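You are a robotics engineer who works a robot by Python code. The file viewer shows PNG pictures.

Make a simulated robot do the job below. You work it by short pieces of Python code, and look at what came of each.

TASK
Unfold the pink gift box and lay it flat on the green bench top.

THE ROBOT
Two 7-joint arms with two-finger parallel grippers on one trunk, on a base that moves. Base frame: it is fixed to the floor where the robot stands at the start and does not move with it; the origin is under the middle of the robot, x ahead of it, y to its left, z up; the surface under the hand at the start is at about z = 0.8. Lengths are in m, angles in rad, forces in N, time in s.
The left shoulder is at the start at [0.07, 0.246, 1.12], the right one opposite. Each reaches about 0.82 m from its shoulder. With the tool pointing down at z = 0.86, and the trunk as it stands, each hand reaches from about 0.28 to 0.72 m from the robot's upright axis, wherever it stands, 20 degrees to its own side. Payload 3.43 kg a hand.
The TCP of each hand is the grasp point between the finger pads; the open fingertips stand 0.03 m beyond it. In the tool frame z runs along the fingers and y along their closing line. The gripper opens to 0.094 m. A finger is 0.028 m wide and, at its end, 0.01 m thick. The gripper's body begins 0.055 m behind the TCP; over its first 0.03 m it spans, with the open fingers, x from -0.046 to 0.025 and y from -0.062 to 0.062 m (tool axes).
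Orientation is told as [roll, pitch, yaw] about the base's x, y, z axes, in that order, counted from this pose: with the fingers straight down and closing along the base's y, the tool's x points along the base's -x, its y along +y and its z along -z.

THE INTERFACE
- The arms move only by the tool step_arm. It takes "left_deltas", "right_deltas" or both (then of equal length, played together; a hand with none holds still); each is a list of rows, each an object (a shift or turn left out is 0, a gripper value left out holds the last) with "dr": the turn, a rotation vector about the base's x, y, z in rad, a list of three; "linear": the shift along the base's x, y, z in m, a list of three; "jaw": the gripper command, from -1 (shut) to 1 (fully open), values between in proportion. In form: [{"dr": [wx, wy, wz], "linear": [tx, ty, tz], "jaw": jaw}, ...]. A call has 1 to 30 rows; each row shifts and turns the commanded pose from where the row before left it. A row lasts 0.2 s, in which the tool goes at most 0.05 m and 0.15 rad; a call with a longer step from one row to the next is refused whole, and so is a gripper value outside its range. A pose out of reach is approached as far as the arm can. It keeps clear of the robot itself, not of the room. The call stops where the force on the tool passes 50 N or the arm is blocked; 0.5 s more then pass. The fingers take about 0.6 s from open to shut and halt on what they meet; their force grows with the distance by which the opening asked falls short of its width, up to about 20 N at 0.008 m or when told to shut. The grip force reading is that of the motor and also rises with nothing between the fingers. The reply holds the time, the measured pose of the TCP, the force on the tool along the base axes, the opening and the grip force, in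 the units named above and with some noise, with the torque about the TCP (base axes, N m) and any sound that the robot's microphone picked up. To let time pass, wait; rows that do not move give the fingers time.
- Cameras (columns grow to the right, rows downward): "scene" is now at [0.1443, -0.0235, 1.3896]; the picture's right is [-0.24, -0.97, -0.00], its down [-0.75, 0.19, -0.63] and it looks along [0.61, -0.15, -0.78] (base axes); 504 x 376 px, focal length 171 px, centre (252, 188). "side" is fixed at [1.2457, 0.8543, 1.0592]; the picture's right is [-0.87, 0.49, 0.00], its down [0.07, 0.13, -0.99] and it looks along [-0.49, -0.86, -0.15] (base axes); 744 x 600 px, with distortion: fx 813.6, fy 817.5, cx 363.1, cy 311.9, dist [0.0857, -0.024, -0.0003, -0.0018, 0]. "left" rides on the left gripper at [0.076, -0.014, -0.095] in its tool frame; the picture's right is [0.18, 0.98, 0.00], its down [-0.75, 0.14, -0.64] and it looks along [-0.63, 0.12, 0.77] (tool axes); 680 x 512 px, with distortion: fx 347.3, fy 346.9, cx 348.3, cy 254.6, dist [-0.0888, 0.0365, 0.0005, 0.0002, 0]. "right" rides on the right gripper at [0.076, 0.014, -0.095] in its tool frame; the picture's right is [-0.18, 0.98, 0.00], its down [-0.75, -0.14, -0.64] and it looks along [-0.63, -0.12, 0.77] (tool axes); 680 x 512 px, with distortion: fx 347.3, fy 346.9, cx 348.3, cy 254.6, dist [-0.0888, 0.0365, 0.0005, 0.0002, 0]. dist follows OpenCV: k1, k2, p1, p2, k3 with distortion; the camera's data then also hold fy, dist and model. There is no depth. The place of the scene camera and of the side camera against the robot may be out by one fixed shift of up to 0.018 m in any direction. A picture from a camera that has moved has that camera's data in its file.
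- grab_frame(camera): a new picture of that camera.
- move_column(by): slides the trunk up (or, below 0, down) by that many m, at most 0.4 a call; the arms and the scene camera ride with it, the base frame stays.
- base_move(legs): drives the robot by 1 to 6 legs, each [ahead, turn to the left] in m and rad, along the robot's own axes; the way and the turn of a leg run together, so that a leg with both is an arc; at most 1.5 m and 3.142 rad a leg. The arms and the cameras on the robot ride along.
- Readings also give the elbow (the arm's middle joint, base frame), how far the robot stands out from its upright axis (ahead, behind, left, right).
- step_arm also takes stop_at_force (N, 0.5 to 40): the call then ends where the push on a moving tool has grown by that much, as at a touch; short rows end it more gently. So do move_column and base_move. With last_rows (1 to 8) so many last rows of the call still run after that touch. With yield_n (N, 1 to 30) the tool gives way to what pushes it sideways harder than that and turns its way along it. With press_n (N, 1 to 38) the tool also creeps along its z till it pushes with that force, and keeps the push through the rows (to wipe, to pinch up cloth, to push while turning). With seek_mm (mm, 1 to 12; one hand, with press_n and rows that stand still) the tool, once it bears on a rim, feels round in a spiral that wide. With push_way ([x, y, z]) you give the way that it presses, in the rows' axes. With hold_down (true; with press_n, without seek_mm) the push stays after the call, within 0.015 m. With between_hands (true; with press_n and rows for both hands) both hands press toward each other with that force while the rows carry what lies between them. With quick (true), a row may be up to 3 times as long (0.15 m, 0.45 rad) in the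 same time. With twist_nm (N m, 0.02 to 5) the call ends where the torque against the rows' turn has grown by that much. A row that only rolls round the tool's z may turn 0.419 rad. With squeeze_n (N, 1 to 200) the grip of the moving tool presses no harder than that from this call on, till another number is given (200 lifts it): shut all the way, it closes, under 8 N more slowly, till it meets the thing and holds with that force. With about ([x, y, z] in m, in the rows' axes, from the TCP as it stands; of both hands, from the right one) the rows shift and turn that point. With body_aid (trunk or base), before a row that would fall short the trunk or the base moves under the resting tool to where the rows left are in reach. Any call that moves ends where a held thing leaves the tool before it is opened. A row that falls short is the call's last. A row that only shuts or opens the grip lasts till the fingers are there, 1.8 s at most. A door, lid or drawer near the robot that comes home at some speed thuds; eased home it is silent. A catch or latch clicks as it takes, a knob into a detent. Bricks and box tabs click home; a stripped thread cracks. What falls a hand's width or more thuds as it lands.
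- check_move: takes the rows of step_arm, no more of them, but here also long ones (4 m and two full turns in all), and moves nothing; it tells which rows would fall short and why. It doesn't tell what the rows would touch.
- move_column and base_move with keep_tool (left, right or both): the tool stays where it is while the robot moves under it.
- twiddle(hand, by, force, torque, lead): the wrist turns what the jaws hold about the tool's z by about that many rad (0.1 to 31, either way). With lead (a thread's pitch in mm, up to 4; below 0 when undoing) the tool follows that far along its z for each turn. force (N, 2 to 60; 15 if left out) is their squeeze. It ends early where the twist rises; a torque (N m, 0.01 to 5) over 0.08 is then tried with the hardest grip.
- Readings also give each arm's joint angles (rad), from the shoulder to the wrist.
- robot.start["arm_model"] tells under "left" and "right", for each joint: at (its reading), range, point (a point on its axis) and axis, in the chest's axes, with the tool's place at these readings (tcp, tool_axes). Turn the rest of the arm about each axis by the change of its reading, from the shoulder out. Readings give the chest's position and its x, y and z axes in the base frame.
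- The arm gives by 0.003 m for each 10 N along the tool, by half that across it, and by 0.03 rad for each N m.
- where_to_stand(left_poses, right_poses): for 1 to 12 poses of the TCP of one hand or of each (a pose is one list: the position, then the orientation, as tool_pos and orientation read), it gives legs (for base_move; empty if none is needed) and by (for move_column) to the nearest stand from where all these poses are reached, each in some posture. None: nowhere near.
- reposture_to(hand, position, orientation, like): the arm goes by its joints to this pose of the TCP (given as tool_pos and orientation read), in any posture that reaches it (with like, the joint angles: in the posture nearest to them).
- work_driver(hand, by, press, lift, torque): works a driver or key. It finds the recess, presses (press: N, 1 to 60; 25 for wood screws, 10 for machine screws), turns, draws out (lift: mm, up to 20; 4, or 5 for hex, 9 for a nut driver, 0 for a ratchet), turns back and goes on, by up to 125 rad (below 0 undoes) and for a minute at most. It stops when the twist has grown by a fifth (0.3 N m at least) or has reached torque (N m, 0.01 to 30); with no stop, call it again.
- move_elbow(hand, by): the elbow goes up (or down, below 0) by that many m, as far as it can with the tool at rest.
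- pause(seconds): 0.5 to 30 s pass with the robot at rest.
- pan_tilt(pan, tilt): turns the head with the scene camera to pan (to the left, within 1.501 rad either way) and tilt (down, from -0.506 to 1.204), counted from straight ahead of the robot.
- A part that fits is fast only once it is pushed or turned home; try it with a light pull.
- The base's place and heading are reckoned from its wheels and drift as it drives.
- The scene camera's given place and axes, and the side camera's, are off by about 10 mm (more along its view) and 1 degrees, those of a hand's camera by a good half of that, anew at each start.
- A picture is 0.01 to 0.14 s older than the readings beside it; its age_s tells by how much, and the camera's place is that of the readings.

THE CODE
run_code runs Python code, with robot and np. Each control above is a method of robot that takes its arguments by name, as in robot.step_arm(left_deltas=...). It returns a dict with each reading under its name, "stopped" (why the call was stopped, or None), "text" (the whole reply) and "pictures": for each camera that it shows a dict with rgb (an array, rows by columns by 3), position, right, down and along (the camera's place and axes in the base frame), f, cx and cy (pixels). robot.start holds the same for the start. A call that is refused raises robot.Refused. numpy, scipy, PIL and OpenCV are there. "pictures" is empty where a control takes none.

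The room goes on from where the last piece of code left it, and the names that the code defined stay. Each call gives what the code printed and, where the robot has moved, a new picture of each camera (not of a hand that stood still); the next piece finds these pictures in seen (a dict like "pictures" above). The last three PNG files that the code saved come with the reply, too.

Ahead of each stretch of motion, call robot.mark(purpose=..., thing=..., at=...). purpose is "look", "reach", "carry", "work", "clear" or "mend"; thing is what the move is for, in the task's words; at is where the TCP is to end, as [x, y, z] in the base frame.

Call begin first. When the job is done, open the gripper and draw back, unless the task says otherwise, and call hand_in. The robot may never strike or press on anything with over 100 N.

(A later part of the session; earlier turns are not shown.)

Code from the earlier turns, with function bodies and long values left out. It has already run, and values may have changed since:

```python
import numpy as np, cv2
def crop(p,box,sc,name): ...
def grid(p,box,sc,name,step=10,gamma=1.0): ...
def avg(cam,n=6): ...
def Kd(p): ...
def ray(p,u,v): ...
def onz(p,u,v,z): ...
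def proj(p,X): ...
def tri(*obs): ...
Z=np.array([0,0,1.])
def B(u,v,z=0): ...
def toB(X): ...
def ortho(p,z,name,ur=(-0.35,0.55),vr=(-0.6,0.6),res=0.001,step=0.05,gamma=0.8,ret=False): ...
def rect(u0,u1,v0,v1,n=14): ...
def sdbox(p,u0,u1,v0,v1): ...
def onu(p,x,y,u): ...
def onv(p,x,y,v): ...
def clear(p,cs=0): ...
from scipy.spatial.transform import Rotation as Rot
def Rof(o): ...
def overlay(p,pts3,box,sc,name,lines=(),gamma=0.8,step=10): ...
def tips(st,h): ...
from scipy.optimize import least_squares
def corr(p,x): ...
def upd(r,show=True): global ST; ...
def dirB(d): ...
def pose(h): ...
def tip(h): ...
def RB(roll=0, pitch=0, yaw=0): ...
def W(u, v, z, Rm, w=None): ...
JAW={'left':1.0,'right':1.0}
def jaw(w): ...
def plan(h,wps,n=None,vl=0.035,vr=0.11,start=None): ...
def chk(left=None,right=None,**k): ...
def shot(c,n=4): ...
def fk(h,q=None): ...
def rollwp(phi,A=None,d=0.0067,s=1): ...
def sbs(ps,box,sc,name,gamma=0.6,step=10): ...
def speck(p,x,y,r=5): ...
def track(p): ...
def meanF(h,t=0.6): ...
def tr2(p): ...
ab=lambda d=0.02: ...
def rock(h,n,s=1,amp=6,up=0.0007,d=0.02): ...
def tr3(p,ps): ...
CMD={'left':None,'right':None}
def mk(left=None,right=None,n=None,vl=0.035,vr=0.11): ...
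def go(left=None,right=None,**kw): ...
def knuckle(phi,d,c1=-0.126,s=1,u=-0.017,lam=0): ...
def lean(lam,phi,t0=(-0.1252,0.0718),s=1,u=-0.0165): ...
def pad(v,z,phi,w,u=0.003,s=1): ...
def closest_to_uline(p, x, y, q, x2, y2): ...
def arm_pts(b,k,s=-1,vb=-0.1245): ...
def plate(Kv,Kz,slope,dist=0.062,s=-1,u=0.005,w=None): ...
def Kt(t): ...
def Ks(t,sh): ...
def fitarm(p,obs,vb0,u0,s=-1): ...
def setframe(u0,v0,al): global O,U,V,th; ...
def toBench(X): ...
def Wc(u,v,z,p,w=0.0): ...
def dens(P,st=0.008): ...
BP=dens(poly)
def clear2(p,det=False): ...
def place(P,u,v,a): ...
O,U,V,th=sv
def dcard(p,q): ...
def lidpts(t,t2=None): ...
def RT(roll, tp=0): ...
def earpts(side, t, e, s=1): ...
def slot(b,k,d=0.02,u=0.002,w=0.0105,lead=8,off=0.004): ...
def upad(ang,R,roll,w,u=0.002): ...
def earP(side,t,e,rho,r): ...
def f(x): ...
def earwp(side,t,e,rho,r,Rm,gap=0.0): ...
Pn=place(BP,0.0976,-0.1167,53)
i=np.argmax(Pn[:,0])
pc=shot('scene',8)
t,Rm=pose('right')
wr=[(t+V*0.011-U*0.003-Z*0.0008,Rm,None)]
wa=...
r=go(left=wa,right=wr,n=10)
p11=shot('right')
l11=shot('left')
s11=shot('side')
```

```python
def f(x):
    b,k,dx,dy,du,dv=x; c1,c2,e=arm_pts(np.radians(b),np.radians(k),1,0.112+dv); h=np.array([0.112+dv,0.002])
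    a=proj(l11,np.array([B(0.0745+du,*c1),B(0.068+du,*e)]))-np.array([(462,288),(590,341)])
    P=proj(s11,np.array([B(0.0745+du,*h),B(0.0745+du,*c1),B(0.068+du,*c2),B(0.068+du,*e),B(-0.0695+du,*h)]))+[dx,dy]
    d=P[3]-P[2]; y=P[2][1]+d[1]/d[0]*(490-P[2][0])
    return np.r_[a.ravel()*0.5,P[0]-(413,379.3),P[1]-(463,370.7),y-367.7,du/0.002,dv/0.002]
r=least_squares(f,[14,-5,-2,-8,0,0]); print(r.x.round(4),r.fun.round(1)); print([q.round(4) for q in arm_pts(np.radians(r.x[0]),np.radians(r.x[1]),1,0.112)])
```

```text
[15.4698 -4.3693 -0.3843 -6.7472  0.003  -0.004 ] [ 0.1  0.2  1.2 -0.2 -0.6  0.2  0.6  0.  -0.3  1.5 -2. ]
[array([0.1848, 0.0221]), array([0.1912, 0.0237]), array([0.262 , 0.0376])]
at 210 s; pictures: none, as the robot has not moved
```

```python
setframe(0.0908,-0.1141,53)
def front(lean,h=0.0,roll=0.0,r=0.04,v=-0.003,w=None,du=0.0,dv=0.0):
    # tips on the front wall, r from its crease; lean from upright (deg); h: lift of the crease (back edge stays); roll: left edge up about the right crease
    l=np.radians(lean); u0=0.072-np.sqrt(0.145**2-h*h)
    p=np.array([u0-r*np.sin(l),v,0.001+h+r*np.cos(l)])
    q=Rot.from_rotvec([np.radians(roll),0,0]); c=np.array([0,-0.1165,0]); p=q.apply(p-c)+c
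    return W(p[0]+du,p[1]+dv,p[2],RB(roll=roll,pitch=-lean,yaw=90),w)
wr=[W(-0.014,0.018,0.04,RB(roll=22,yaw=10),0.008),W(-0.045,-0.003,0.104,RB(roll=10,pitch=-10,yaw=50),0.028),front(24,r=0.10,w=0.036),front(24,r=0.04,w=0.036)]
def tell(**k):
    r=robot.check_move(**mk(**k)); print(r['text'] if isinstance(r,dict) else r)
CMD['right']=None
tell(right=wr,n=20)
tell(right=wr+[front(24,roll=5),front(24),front(50,0.03),front(68,0.06),front(78,0.088),front(66,0.02)],n=30)
for w in [front(24,roll=5),front(78,0.088),front(66,0.02)]:
    a,b,_=w; print('tip',toB(a+0.03*b[:,2]).round(3),'wrist bench',toBench(a-0.19*b[:,2]).round(3),'rail low',[toBench(a-0.055*b[:,2]+s*0.062*b[:,1]).round(3) for s in(1,-1)],'cam',toBench(a+b@np.array([0.095,0.014,-0.095])).round(3))
```

```text
every row is in reach
every row is in reach
tip [-0.089 -0.007  0.047] wrist bench [ 0.003 -0.271  0.248] rail low [array([-0.009, -0.265,  0.1  ]), array([ 0.063, -0.177,  0.15 ])] cam [ 0.087 -0.303  0.147]
tip [-0.082 -0.003  0.097] wrist bench [-0.086 -0.354  0.143] rail low [array([-0.014, -0.258,  0.054]), array([ 0.001, -0.238,  0.176])] cam [ 0.044 -0.339  0.11 ]
tip [-0.108 -0.003  0.037] wrist bench [-0.093 -0.363  0.127] rail low [array([-0.034, -0.284,  0.015]), array([-0.003, -0.244,  0.128])] cam [ 0.032 -0.355  0.075]
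at 210 s; pictures: scene, side
```

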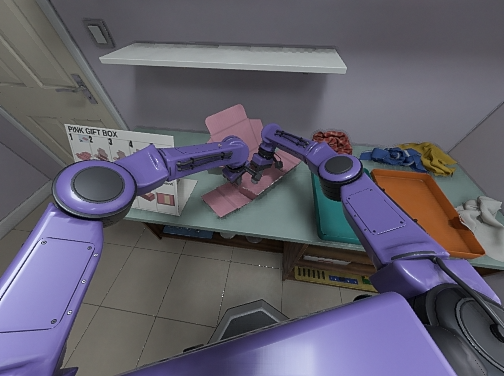

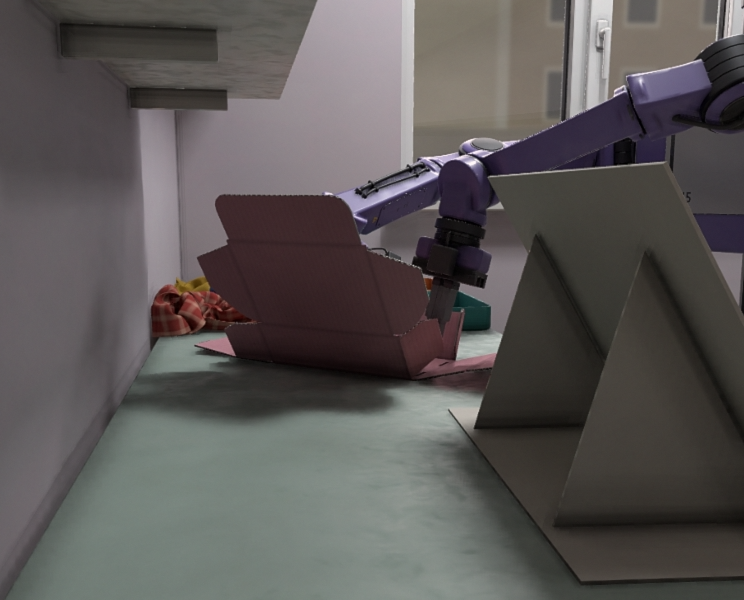

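```python
def front(lean,h=0.0,roll=0.0,r=0.04,v=-0.008,w=None,du=0.0,dv=0.0):
    l=np.radians(lean); u0=0.072-np.sqrt(0.145**2-h*h)
    p=np.array([u0-r*np.sin(l),v,0.001+h+r*np.cos(l)])
    q=Rot.from_rotvec([np.radians(roll),0,0]); c=np.array([0,-0.1165,0]); p=q.apply(p-c)+c
    return W(p[0]+du,p[1]+dv,p[2],RB(roll=roll,pitch=-lean,yaw=-90),w)
wr=[W(-0.016,0.02,0.04,RB(roll=24,yaw=-5),0.008),W(-0.06,-0.01,0.106,RB(roll=12,pitch=-12,yaw=-42),0.028),front(24,r=0.10,w=0.036),front(24,r=0.04,w=0.036)]
tell(right=wr,n=20)
tell(right=wr+[front(24,roll=5),front(24),front(50,0.03),front(68,0.06),front(78,0.088),front(66,0.02)],n=30)
for w in [front(24,roll=5),front(78,0.088),front(66,0.02)]:
    a,b,_=w; print('tip',toB(a+0.03*b[:,2]).round(3),'wrist bench',toBench(a-0.19*b[:,2]).round(3),'rail low',[toBench(a-0.055*b[:,2]+s*0.062*b[:,1]-0.046*b[:,0]).round(3) for s in(1,-1)],'cam',toBench(a+b@np.array([0.095,0.014,-0.095])).round(3))
t,Rm=pose('left'); lc=t+Rm@np.array([0.085,-0.014,-0.095])
rows=plan('right',wr,20); p,q=pose('right'); out=[]
for x in rows:
    p=p+x['linear']; q=Rot.from_rotvec(x['dr']).as_matrix()@q; c=p+q@np.array([0.085,0.014,-0.095]); out.append((np.linalg.norm(c-lc).round(3),toBench(p-0.19*q[:,2]).round(2)[[0,2]].tolist()))
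print(out)
```

```text
every row is in reach
every row is in reach
tip [-0.089 -0.012  0.047] wrist bench [ 0.007 -0.274  0.247] rail low [array([ 0.103, -0.208,  0.145]), array([ 0.032, -0.296,  0.095])] cam [-0.044 -0.172  0.175]
tip [-0.082 -0.008  0.097] wrist bench [-0.082 -0.357  0.143] rail low [array([ 0.042, -0.268,  0.176]), array([ 0.027, -0.289,  0.054])] cam [-0.1   -0.223  0.137]
tip [-0.108 -0.008  0.037] wrist bench [-0.089 -0.366  0.127] rail low [array([ 0.037, -0.275,  0.128]), array([ 0.007, -0.315,  0.015])] cam [-0.109 -0.235  0.101]
[(np.float64(0.123), [0.13, 0.22]), (np.float64(0.129), [0.14, 0.24]), (np.float64(0.125), [0.13, 0.25]), (np.float64(0.122), [0.12, 0.26]), (np.float64(0.119), [0.11, 0.27]), (np.float64(0.118), [0.1, 0.28]), (np.float64(0.117), [0.09, 0.29]), (np.float64(0.118), [0.08, 0.3]), (np.float64(0.12), [0.07, 0.32]), (np.float64(0.116), [0.06, 0.31]), (np.float64(0.11), [0.05, 0.31]), (np.float64(0.106), [0.03, 0.31]), (np.float64(0.102), [0.02, 0.3]), (np.float64(0.098), [0.01, 0.3]), (np.float64(0.095), [-0.0, 0.3]), (np.float64(0.093), [-0.01, 0.3]), (np.float64(0.091), [-0.02, 0.29]), (np.float64(0.074), [-0.02, 0.27]), (np.float64(0.059), [-0.01, 0.25]), (np.float64(0.051), [-0.01, 0.24])]
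at 210 s; pictures: scene, side
```

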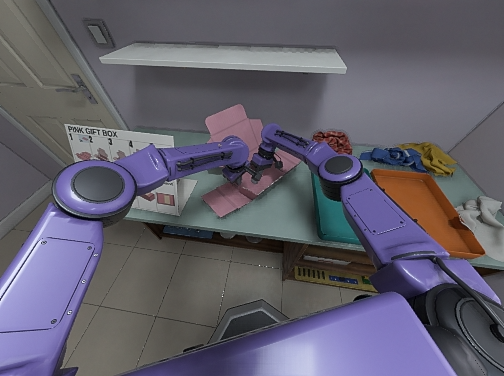

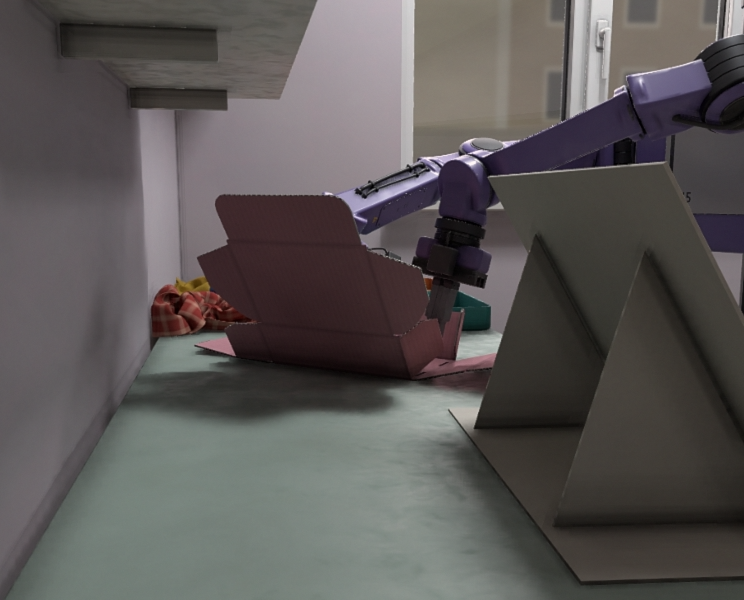

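```python
FV=-0.02
def earP(side,t,e,rho,r):
    t=np.radians(t);e=np.radians(e); up=np.array([side*np.sin(t),0,np.cos(t)]); inn=np.array([-side*np.cos(t),0,np.sin(t)])
    h=np.array([side*0.073,0.1135,0.001]); d=inn*np.cos(e)+np.array([0,1,0])*np.sin(e)
    return h+r*up+rho*d
Rb=RB(roll=-17,pitch=-14)
wl=[W(0.02,0.11,0.046,Rb,None)]
wr=[W(-0.018,0.02,0.04,RB(roll=24,yaw=-5),0.008),W(-0.06,-0.012,0.106,RB(roll=12,pitch=-12,yaw=-42),0.028),front(24,r=0.10,v=FV,w=0.036),front(24,r=0.04,v=FV,w=0.036)]
tell(left=wl,right=wr,n=22)
a,b,_=wl[0]; c,d,_=wr[-1]; print('camera gap',np.linalg.norm(a+b@np.array([0.085,-0.014,-0.095])-c-d@np.array([0.085,0.014,-0.095])))
robot.mark(purpose="reach",thing="front wall of the pink gift box",at=list(map(float,wr[-1][0])))
r=go(left=wl,right=wr,n=22)
p12=shot('right'); l12=shot('left'); s12=shot('side')
grid(p12,(140,0,580,380),2.6,'c.png',20,0.6)
```

```text
every row is in reach
camera gap 0.07104430450552243
t 216.0 stopped: None
  left tip [0.018  0.1107 0.0467] ori [-17.4 -13.2  35.7] F(uvz) [-1.3 -0.7  0.4] T [ 0.01 -0.03 -0.02] w 0.0001 g 15.7
  right tip [-0.0891 -0.0172  0.0325] ori [ 24.   -0.2 -58.3] F(uvz) [-0.1 -0.2  0.3] T [-0.01  0.01 -0.02] w 0.0363 g 0.1
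  | left joints allow a turn about the tool's z of: [5.061, -1.222]
  | right joints allow a turn about the tool's z of: [2.793, -5.061]
  | stops so far: 1, the hardest at 65 N
at 216 s; pictures: scene, right, left, side, c.png
```

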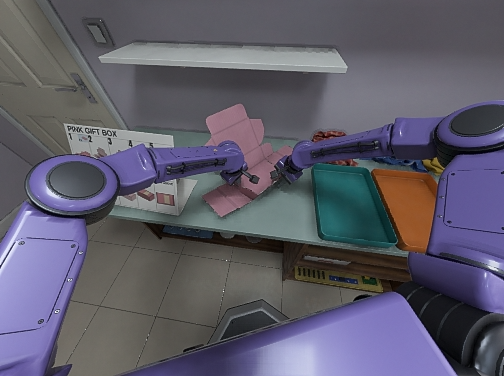

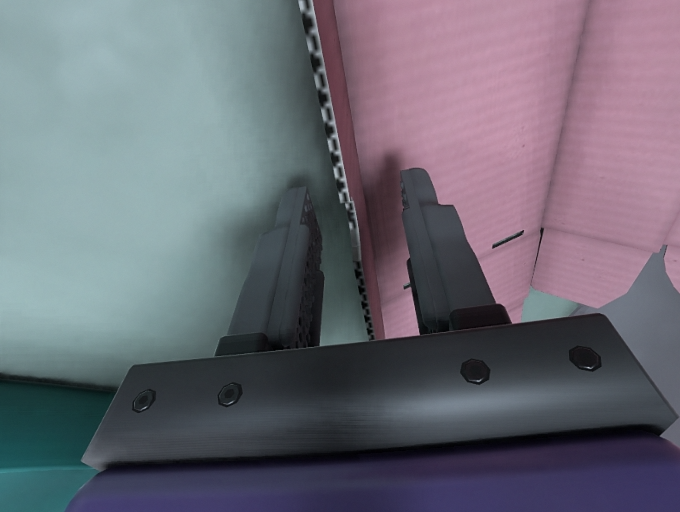

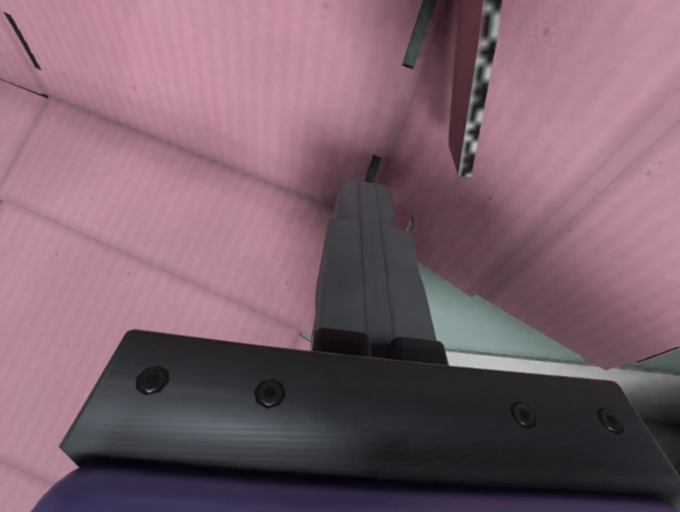

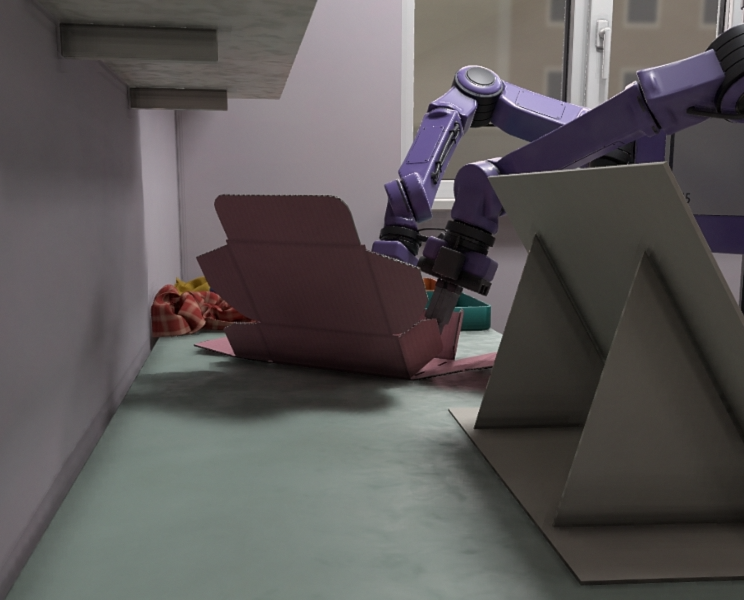

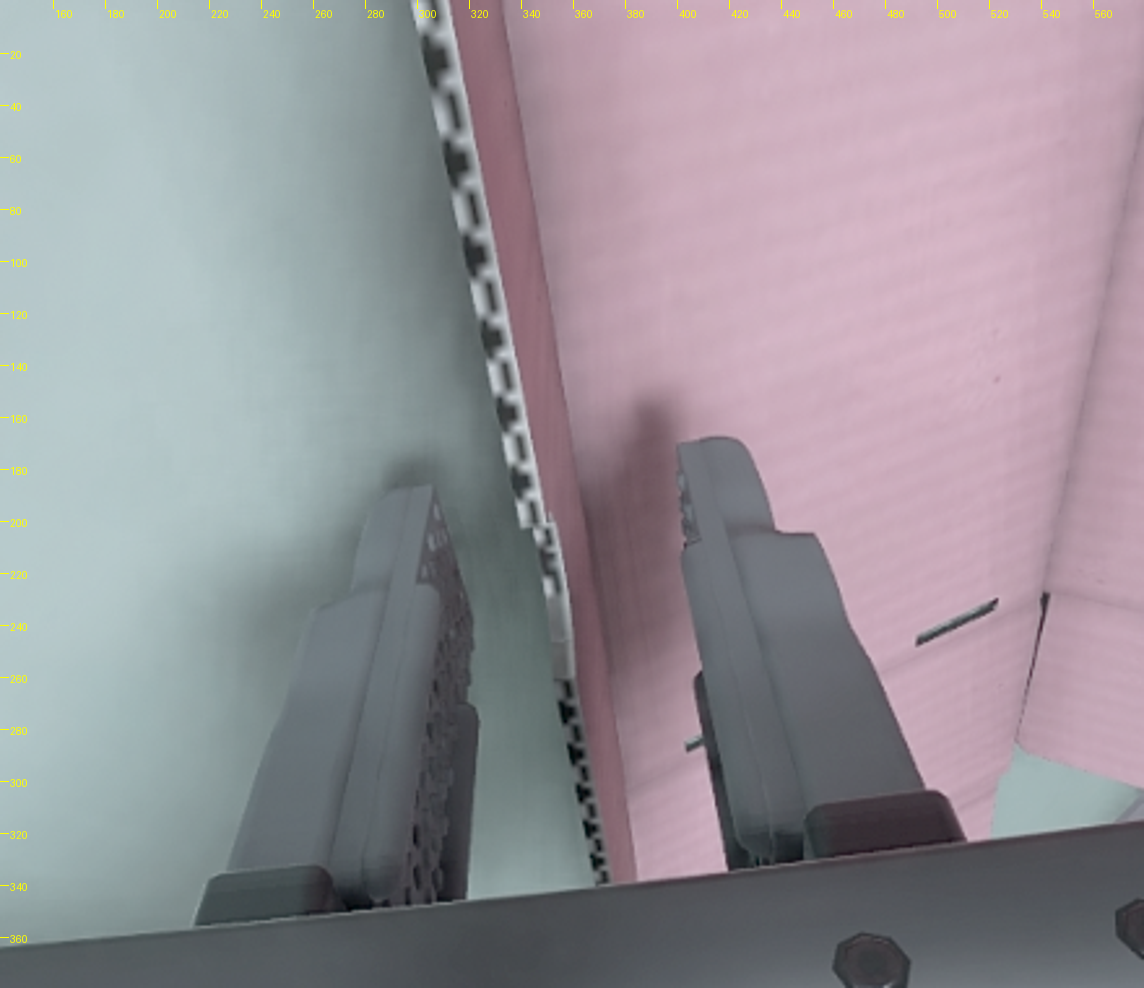

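```python
print('top',[toB(onz(p12,x,y,0.8695)).round(4) for x,y in ((305,0),(340,180),(370,338))],'crease',[toB(onz(p12,x,y,0.802)).round(4) for x,y in ((333,0),(384,338))])
print('slots',[toB(onz(p12,x,y,0.802)).round(4) for x,y in ((493,246),(523,231))])
def rolled(wp,ang):
    a,b,w=wp; q=Rot.from_rotvec(U*np.radians(ang)); c=B(0,-0.1165,0)
    return (q.apply(a-c)+c,q.as_matrix()@b,w)
CMD['right']=None
G=pose('right'); Lw=(CMD['left'][0],CMD['left'][1],None)
wl=[rolled(earwp(1,30,25,0.046,0.025,Rb,0.012),5)]; wr=[rolled((G[0],G[1],None),5)]
print(toB(wl[0][0]+0.03*wl[0][1][:,2]))
tell(left=wl,right=wr,n=5)
```

```text
top [array([-0.1041,  0.059 ,  0.0695]), array([-0.1051,  0.019 ,  0.0695]), array([-0.1069, -0.049 ,  0.0695])] crease [array([-0.0717,  0.0547,  0.002 ]), array([-0.077 , -0.1519,  0.002 ])]
slots [array([ 0.0189, -0.111 ,  0.002 ]), array([ 0.0474, -0.1105,  0.002 ])]
[0.0317 0.1067 0.0655]
every row is in reach
at 216 s; pictures: scene, side
```

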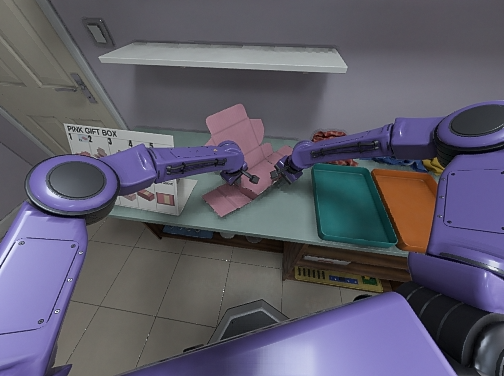

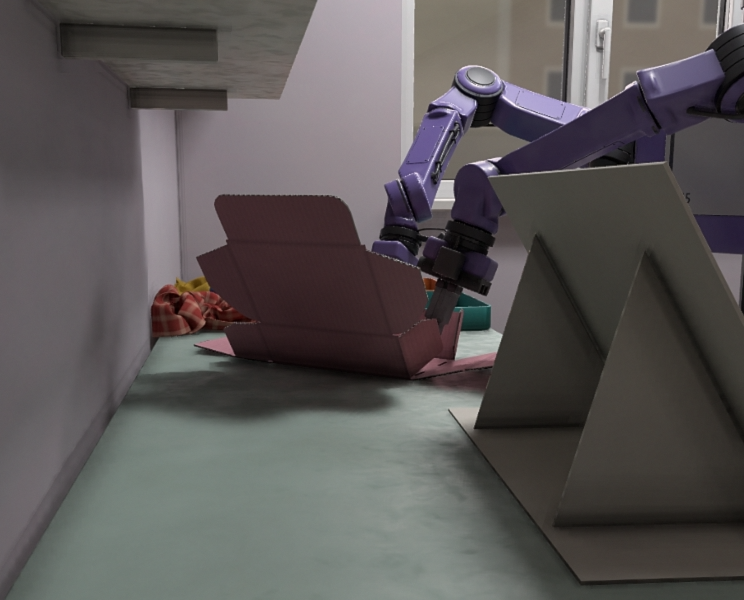

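```python
robot.mark(purpose="work",thing="pink gift box (hold it by the front wall and tip its left edge up)",at=list(map(float,wr[-1][0])))
r=upd(robot.step_arm(right_deltas=[{'jaw':-1}],squeeze_n=20)); JAW['right']=-1
r=go(left=wl,right=wr,n=5)
p13=shot('right'); l13=shot('left'); s13=shot('side')
grid(s13,(150,160,560,420),3,'a.png',20,0.6)
```

```text
t 216.5 stopped: None
  left tip [0.018  0.1108 0.0467] ori [-17.4 -13.2  35.7] F(uvz) [-0.5  0.5  0.7] T [ 0.02 -0.01 -0.02] w 0.0001 g 15.3
  right tip [-0.0889 -0.0173  0.0325] ori [ 24.1   0.1 -58.5] F(uvz) [ 0.8 -0.5  0.7] T [ 0.16 -0.04 -0.11] w 0.0073 g 20.0
  | right joints allow a turn about the tool's z of: [2.793, -5.061]
  | stops so far: 1, the hardest at 65 N
t 218.1 stopped: None
  left tip [0.0284 0.1073 0.0666] ori [-12.4 -13.5  34.4] F(uvz) [ 0.3 -0.2  0.9] T [-0.02  0.    0.  ] w 0.0001 g 16.2
  right tip [-0.0893 -0.0204  0.0416] ori [ 24.1   4.1 -58.4] F(uvz) [0.8 0.8 0.1] T [-0.27 -0.02  0.  ] w 0.0073 g 20.5
  | left joints allow a turn about the tool's z of: [5.061, -1.222]
  | right joints allow a turn about the tool's z of: [2.618, -4.887]
  | stops so far: 1, the hardest at 65 N
at 218 s; pictures: scene, right, left, side, a.png
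```

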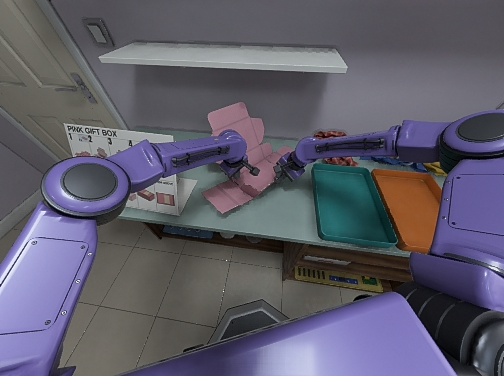

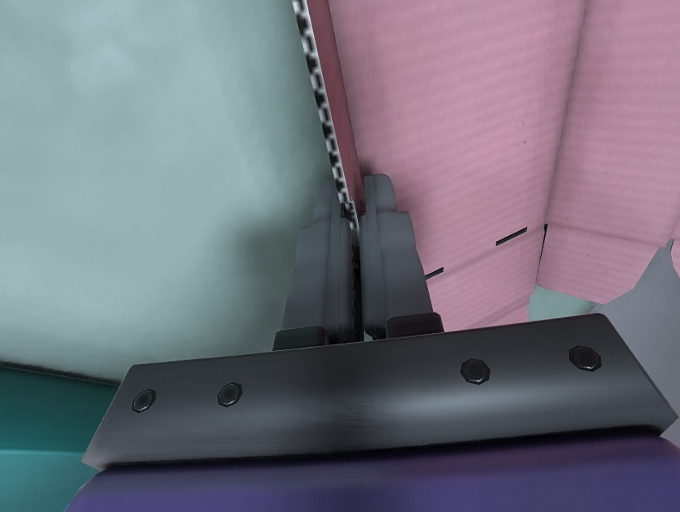

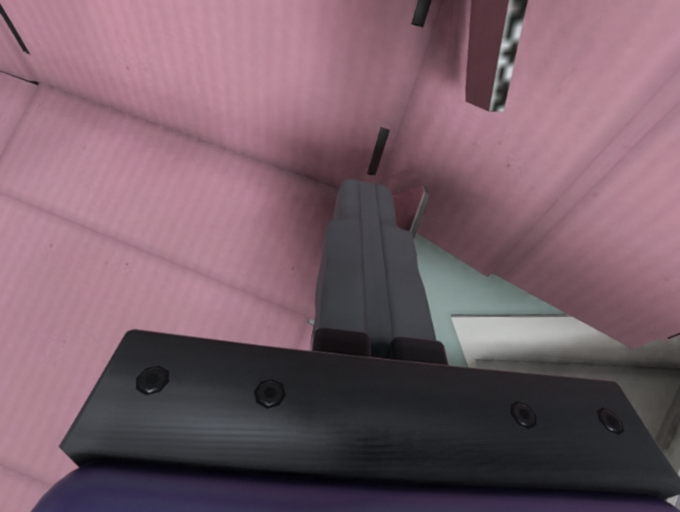

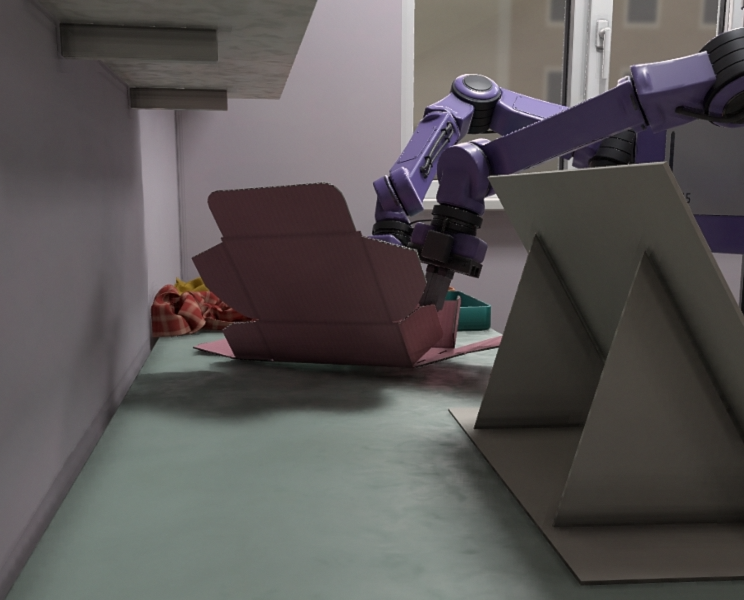

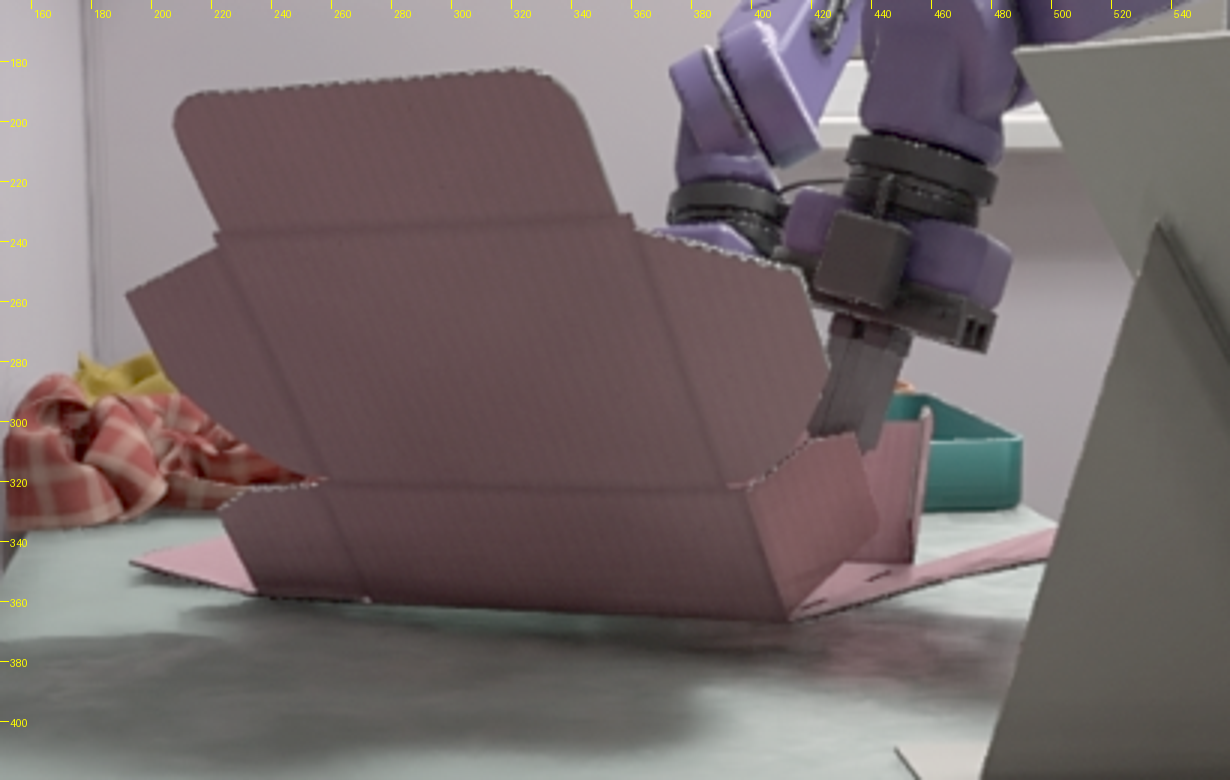

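```python
RO=4.4
wb=[rolled(earwp(1,30,e,0.046,0.024,Rb),RO) for e in (30,50,70,90,112)]
for w in wb: print(toB(w[0]+0.03*w[1][:,2]).round(4))
tell(left=wb,n=9)
robot.mark(purpose="work",thing="left back ear of the pink gift box (swing it straight)",at=list(map(float,wb[-1][0])))
r=go(left=wb,n=9)
p14=shot('right'); l14=shot('left'); s14=shot('side')
grid(s14,(150,160,560,420),3,'a.png',20,0.6)
```

```text
[0.037  0.1221 0.06  ]
[0.0456 0.135  0.0559]
[0.0574 0.144  0.0497]
[0.0706 0.1512 0.0416]
[0.0856 0.1608 0.0301]
every row is in reach
t 220.3 stopped: None
  left tip [0.084  0.1621 0.0316] ori [-12.9 -13.2  34.5] F(uvz) [ 0.3 -0.5  0.6] T [-0.01  0.01  0.01] w 0.0001 g 15.3
  right tip [-0.0891 -0.0218  0.041 ] ori [ 24.1   4.3 -58.2] F(uvz) [-0.1  0.4  0. ] T [-0.33 -0.02  0.03] w 0.0073 g 20.1
  | left joints allow a turn about the tool's z of: [4.887, -1.571]
  | stops so far: 1, the hardest at 65 N
at 220 s; pictures: scene, left, side, a.png
```

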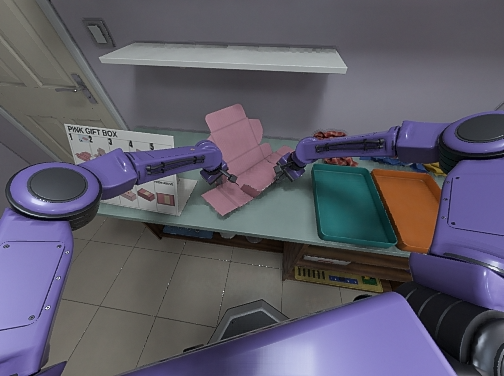

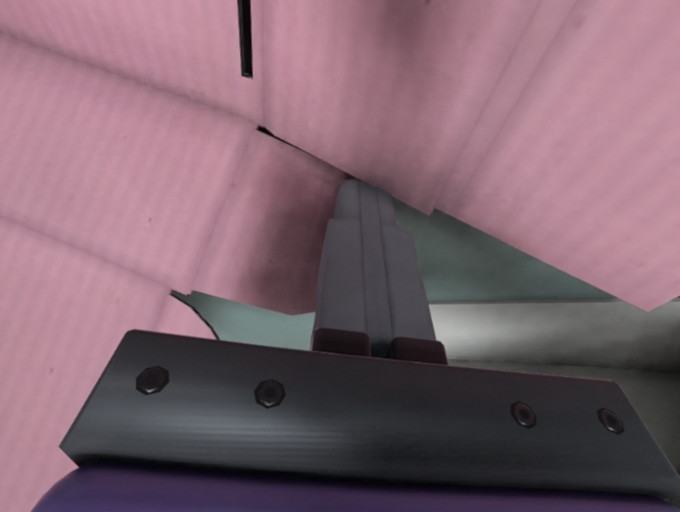

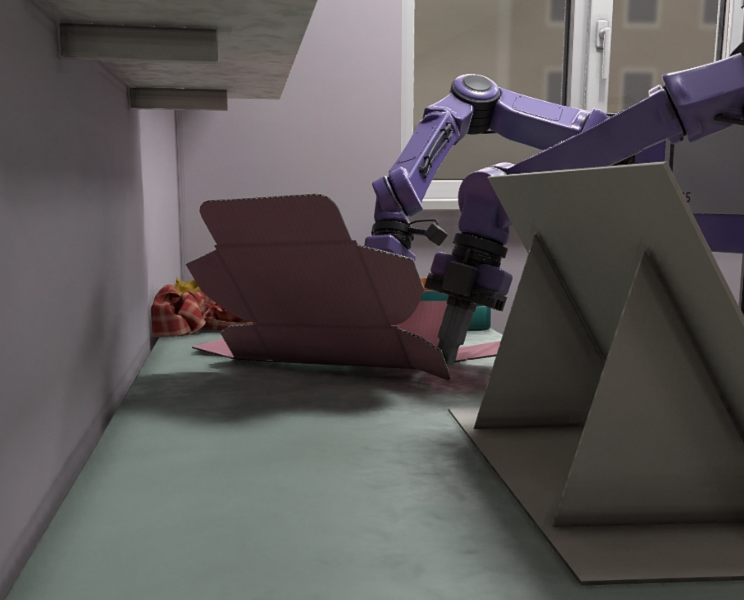

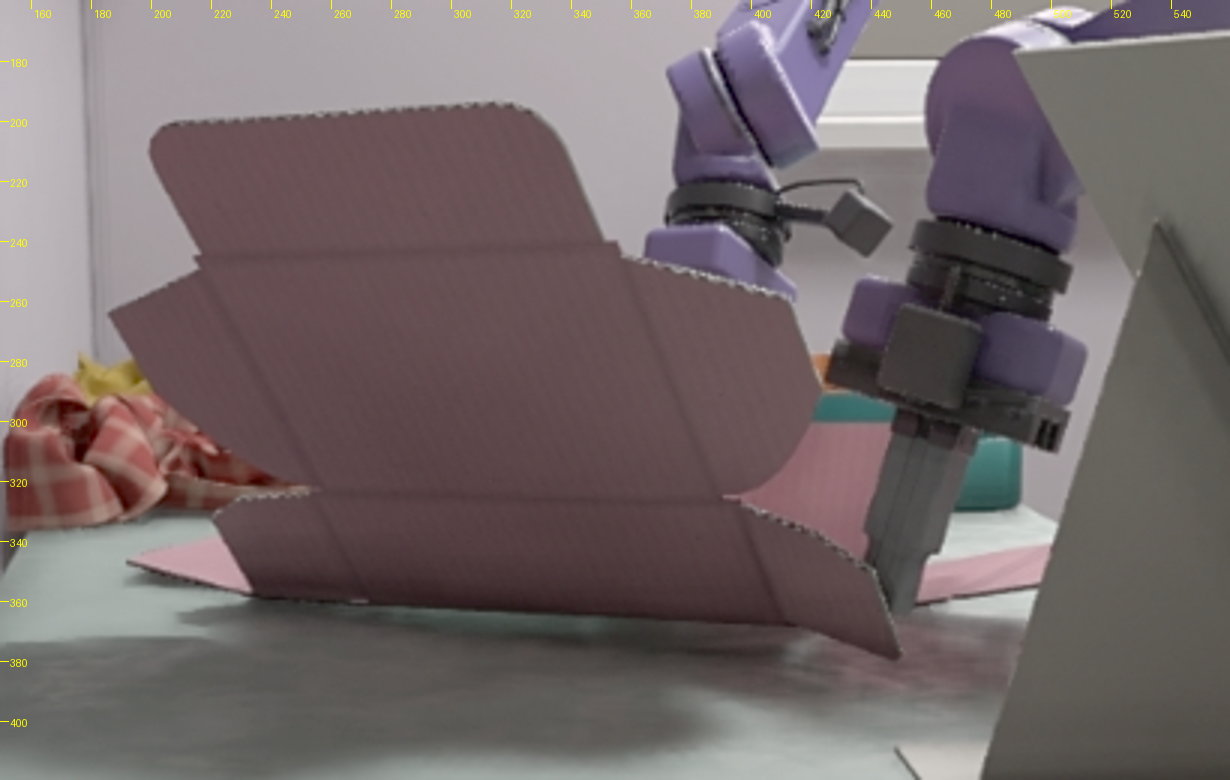

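```python
Rp=RB(roll=-13,pitch=0)
wp=[W(0.07,0.165,0.048,RB(roll=-13,pitch=-11)),W(0.03,0.176,0.052,RB(roll=-13,pitch=-5)),W(0.005,0.18,0.035,Rp),W(0.002,0.179,0.0035,Rp)]
tell(left=wp,n=10)
robot.mark(purpose="work",thing="left outer wall of the pink gift box (bend its crease past flat)",at=list(map(float,wp[-1][0])))
r=go(left=wp,n=10)
p15=shot('right'); l15=shot('left'); s15=shot('side')
grid(s15,(150,160,560,420),3,'a.png',20,0.6)
```

```text
every row is in reach
t 223.2 stopped: None
  left tip [-0.0003  0.1805  0.006 ] ori [-12.8   0.2  31.5] F(uvz) [ 1.1 -0.2  3.9] T [0.01 0.04 0.01] w 0.0001 g 16.3
  right tip [-0.0883 -0.0185  0.0415] ori [ 23.9   4.6 -58. ] F(uvz) [ 0.1  0.3 -1.9] T [-0.19  0.06  0.13] w 0.0073 g 19.8
  | left joints allow a turn about the tool's z of: [5.061, -1.92]
  | stops so far: 1, the hardest at 65 N
at 223 s; pictures: scene, left, side, a.png
```

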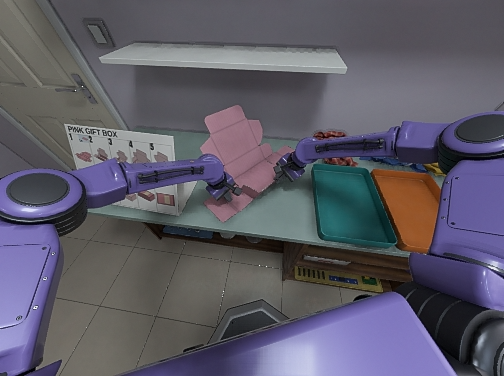

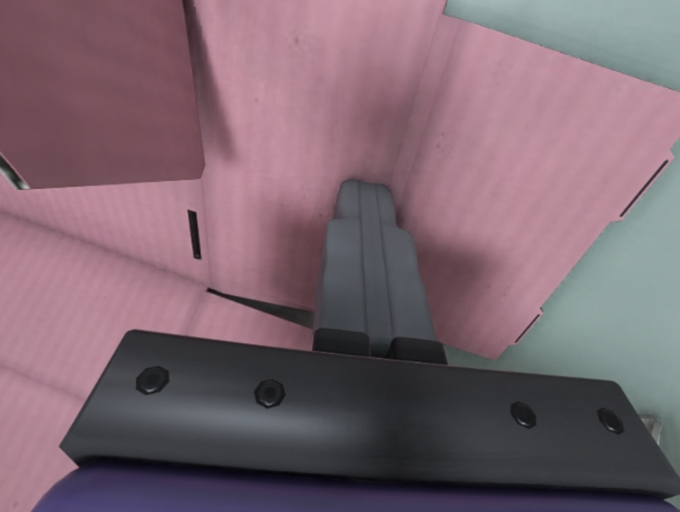

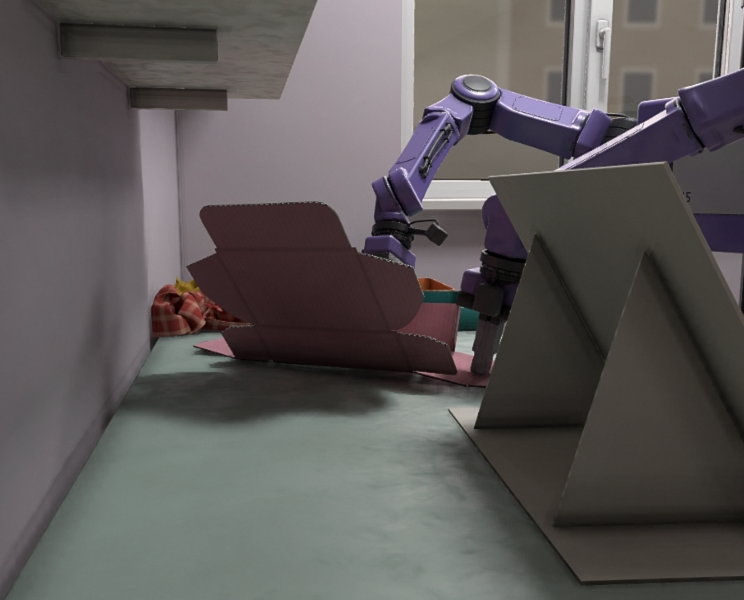

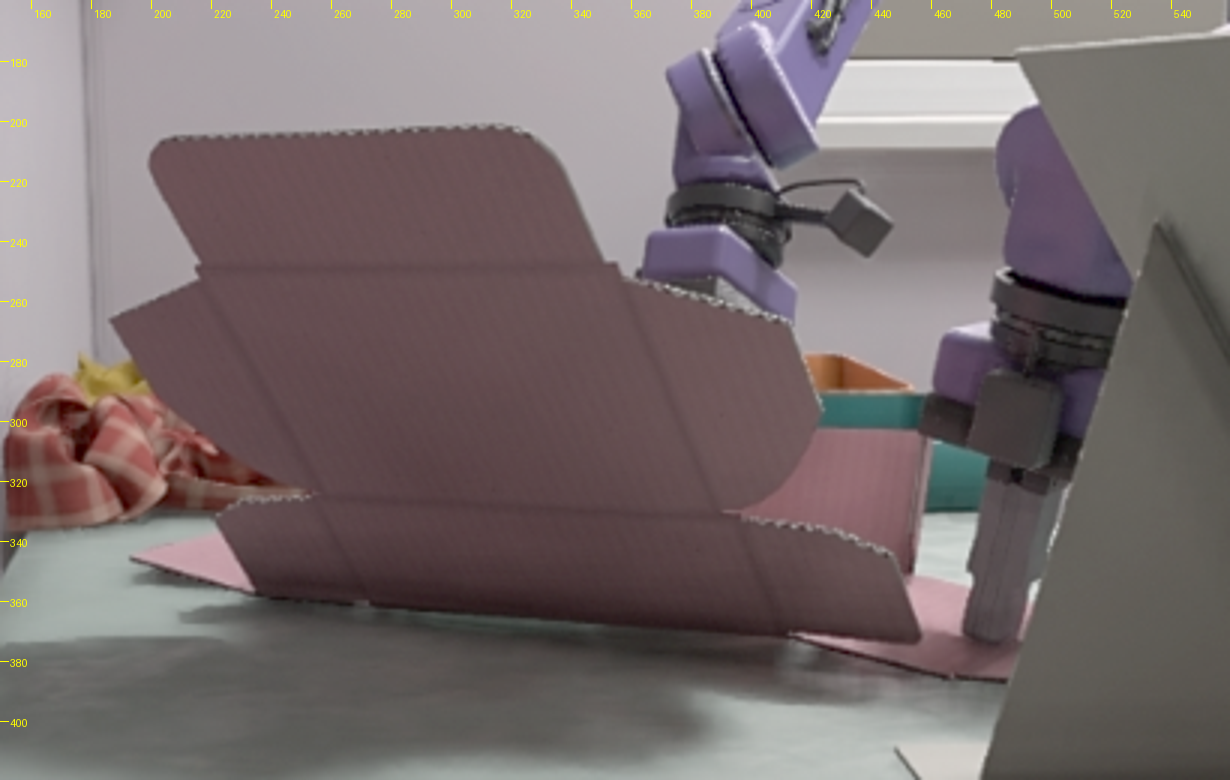

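```python
a,b=CMD['right']; q=Rot.from_rotvec(U*np.radians(2.2)); c=B(0,-0.178,0)
wr=[(q.apply(a-c)+c,q.as_matrix()@b,None)]
wl=[W(0.002,0.178,0.0055,RB(roll=-15))]
robot.mark(purpose="work",thing="left outer wall of the pink gift box (bend its crease past flat)",at=list(map(float,wr[-1][0])))
r=go(left=wl,right=wr,n=3)
s16=shot('side'); l16=shot('left')
grid(s16,(150,160,560,420),3,'a.png',20,0.6)
```

```text
t 224.4 stopped: None
  left tip [-0.0007  0.1793  0.0066] ori [-14.8   0.1  31.6] F(uvz) [ 0.9 -0.5  0.1] T [-0.04 -0.    0.  ] w 0.0001 g 15.7
  right tip [-0.0894 -0.0202  0.0466] ori [ 23.9   6.5 -58. ] F(uvz) [ 0.5 -0.1 -0.1] T [-0.16 -0.02  0.13] w 0.0073 g 20.2
  | left joints allow a turn about the tool's z of: [5.061, -1.92]
  | right joints allow a turn about the tool's z of: [2.618, -4.887]
  | stops so far: 1, the hardest at 65 N
at 225 s; pictures: scene, right, side, a.png
```

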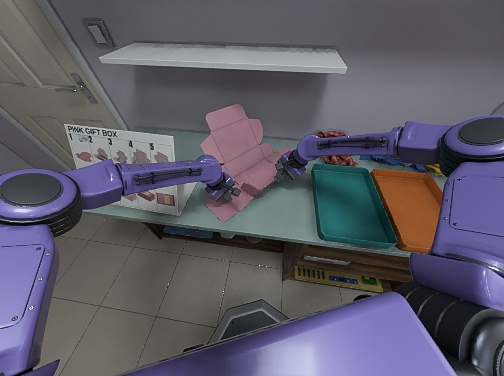

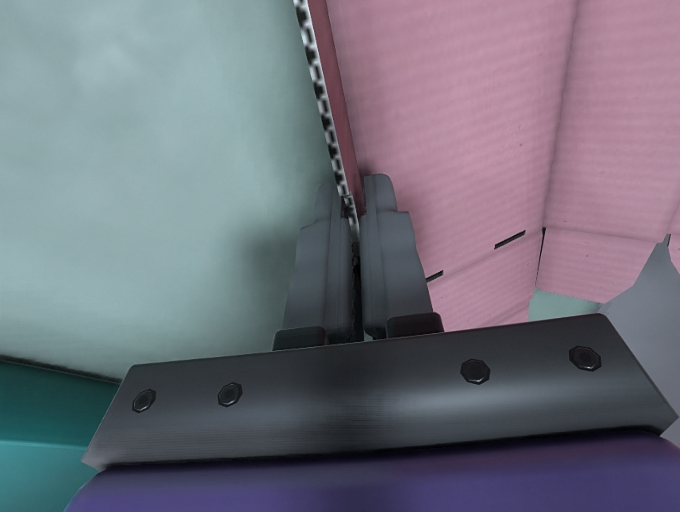

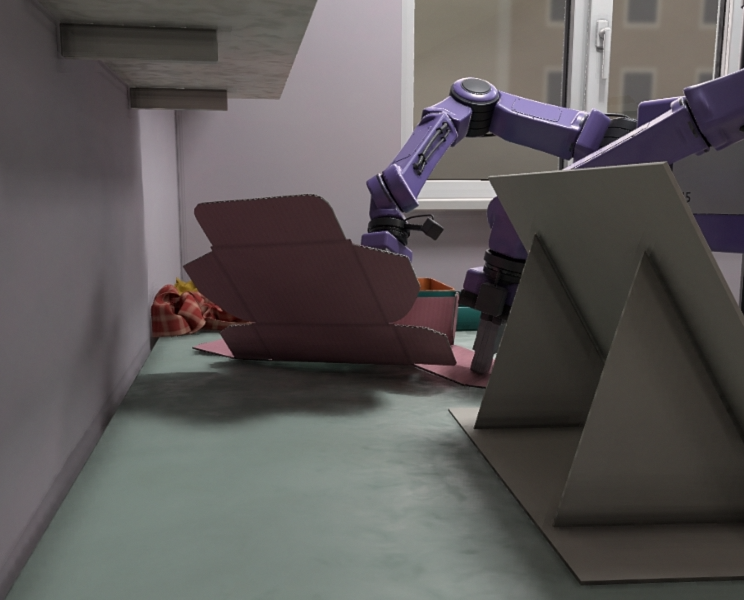

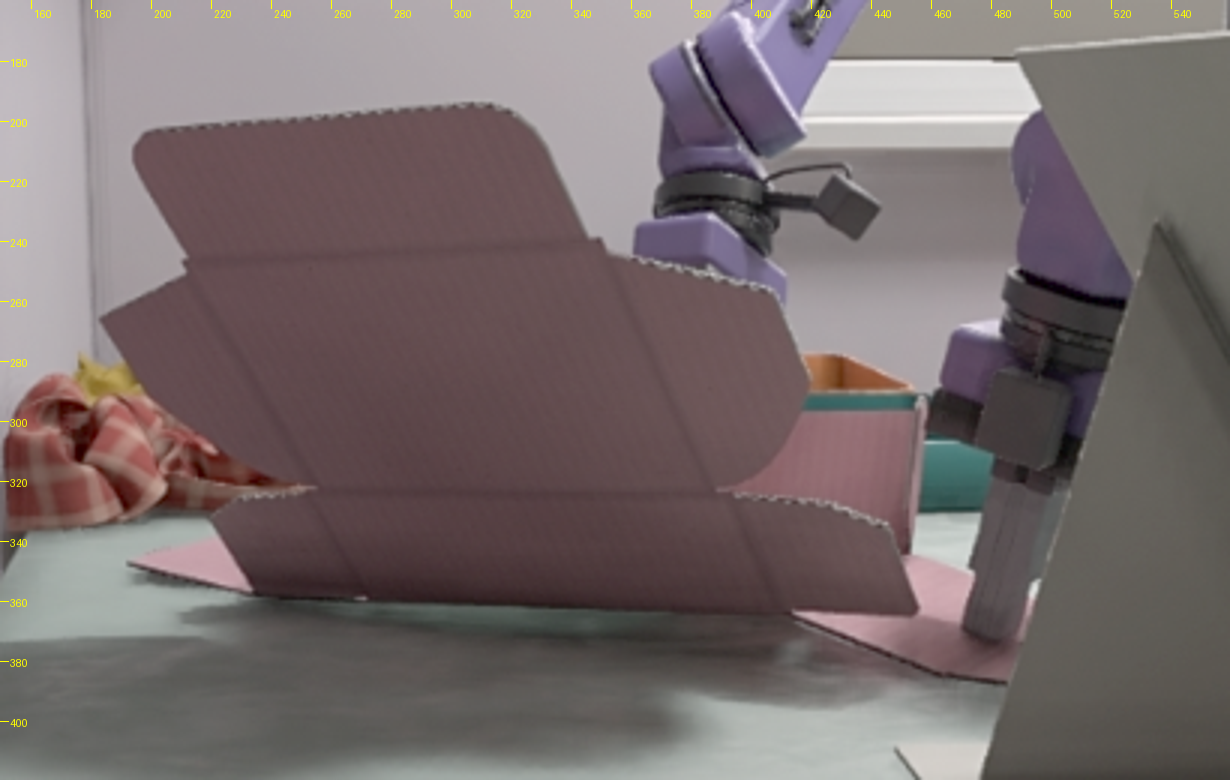

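```python
RO=5.0
Rf=RB(roll=-19,pitch=0)
wa=[W(0.008,0.172,0.04,RB(roll=-15)),W(0.012,0.135,0.064,RB(roll=-14)),W(0.004,0.106,0.068,RB(roll=-14))]
wf=[rolled(earwp(-1,24,16,0.046,0.028,Rf,0.004),RO)]+[rolled(earwp(-1,24,e,0.046,0.027,Rf),RO) for e in (42,66,90,113)]
for w in wf: print(toB(w[0]+0.03*w[1][:,2]).round(4))
c,d=pose('right'); rc=c+d@np.array([0.085,0.014,-0.095])
print('camera gaps',[np.linalg.norm(a+b@np.array([0.085,-0.014,-0.095])-rc).round(3) for a,b,_ in wa+wf])
tell(left=wa+wf,n=18)
```

```text
[-0.0301  0.1076  0.0679]
[-0.0386  0.1303  0.0645]
[-0.0525  0.1426  0.0594]
[-0.0691  0.1515  0.0514]
[-0.0857  0.1608  0.0409]
camera gaps [np.float64(0.15), np.float64(0.116), np.float64(0.088), np.float64(0.077), np.float64(0.098), np.float64(0.11), np.float64(0.121), np.float64(0.134)]
every row is in reach
at 225 s; pictures: scene, side
```

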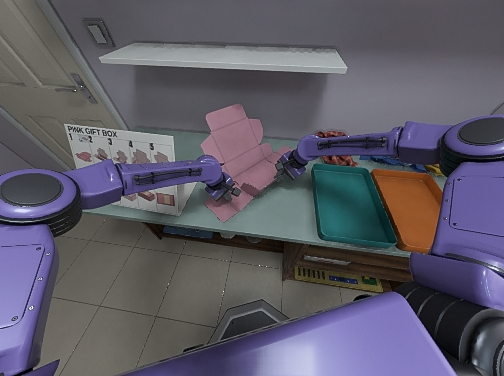

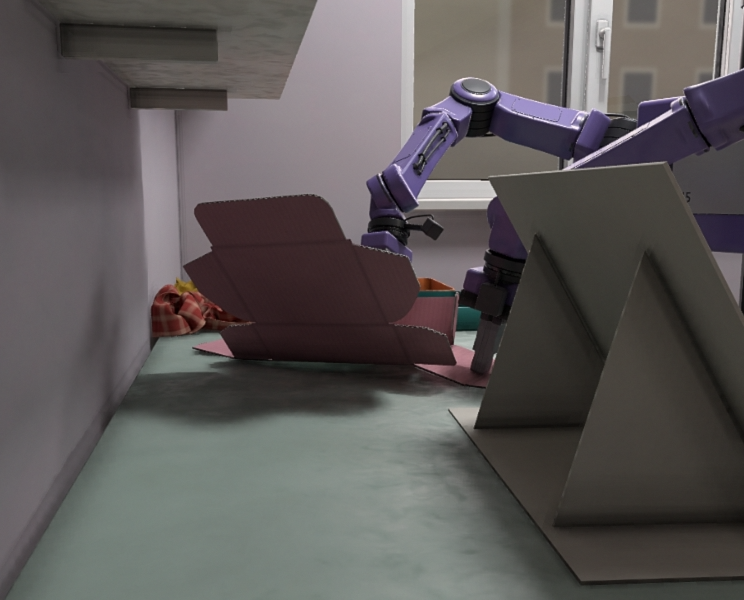

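```python
robot.mark(purpose="work",thing="left front ear of the pink gift box (swing it straight)",at=list(map(float,wf[-1][0])))
r=go(left=wa+wf,n=18)
s17=shot('side'); l17=shot('left'); c17=shot('scene',6)
grid(s17,(150,160,560,420),3,'a.png',20,0.6)
grid(c17,(180,90,340,240),7,'b.png',10,0.8)
```

```text
t 228.7 stopped: None
  left tip [-0.0876  0.1614  0.0429] ori [-13.9   0.1  31.6] F(uvz) [0.4 0.3 0.4] T [ 0.04 -0.01  0.01] w 0.0001 g 14.9
  right tip [-0.0888 -0.0226  0.0469] ori [ 24.1   6.5 -58. ] F(uvz) [-0.5  1.   0. ] T [-0.22 -0.01  0.13] w 0.0073 g 19.6
  | left joints allow a turn about the tool's z of: [5.236, -1.396]
  | stops so far: 1, the hardest at 65 N
at 229 s; pictures: scene, left, side, a.png, b.png
```

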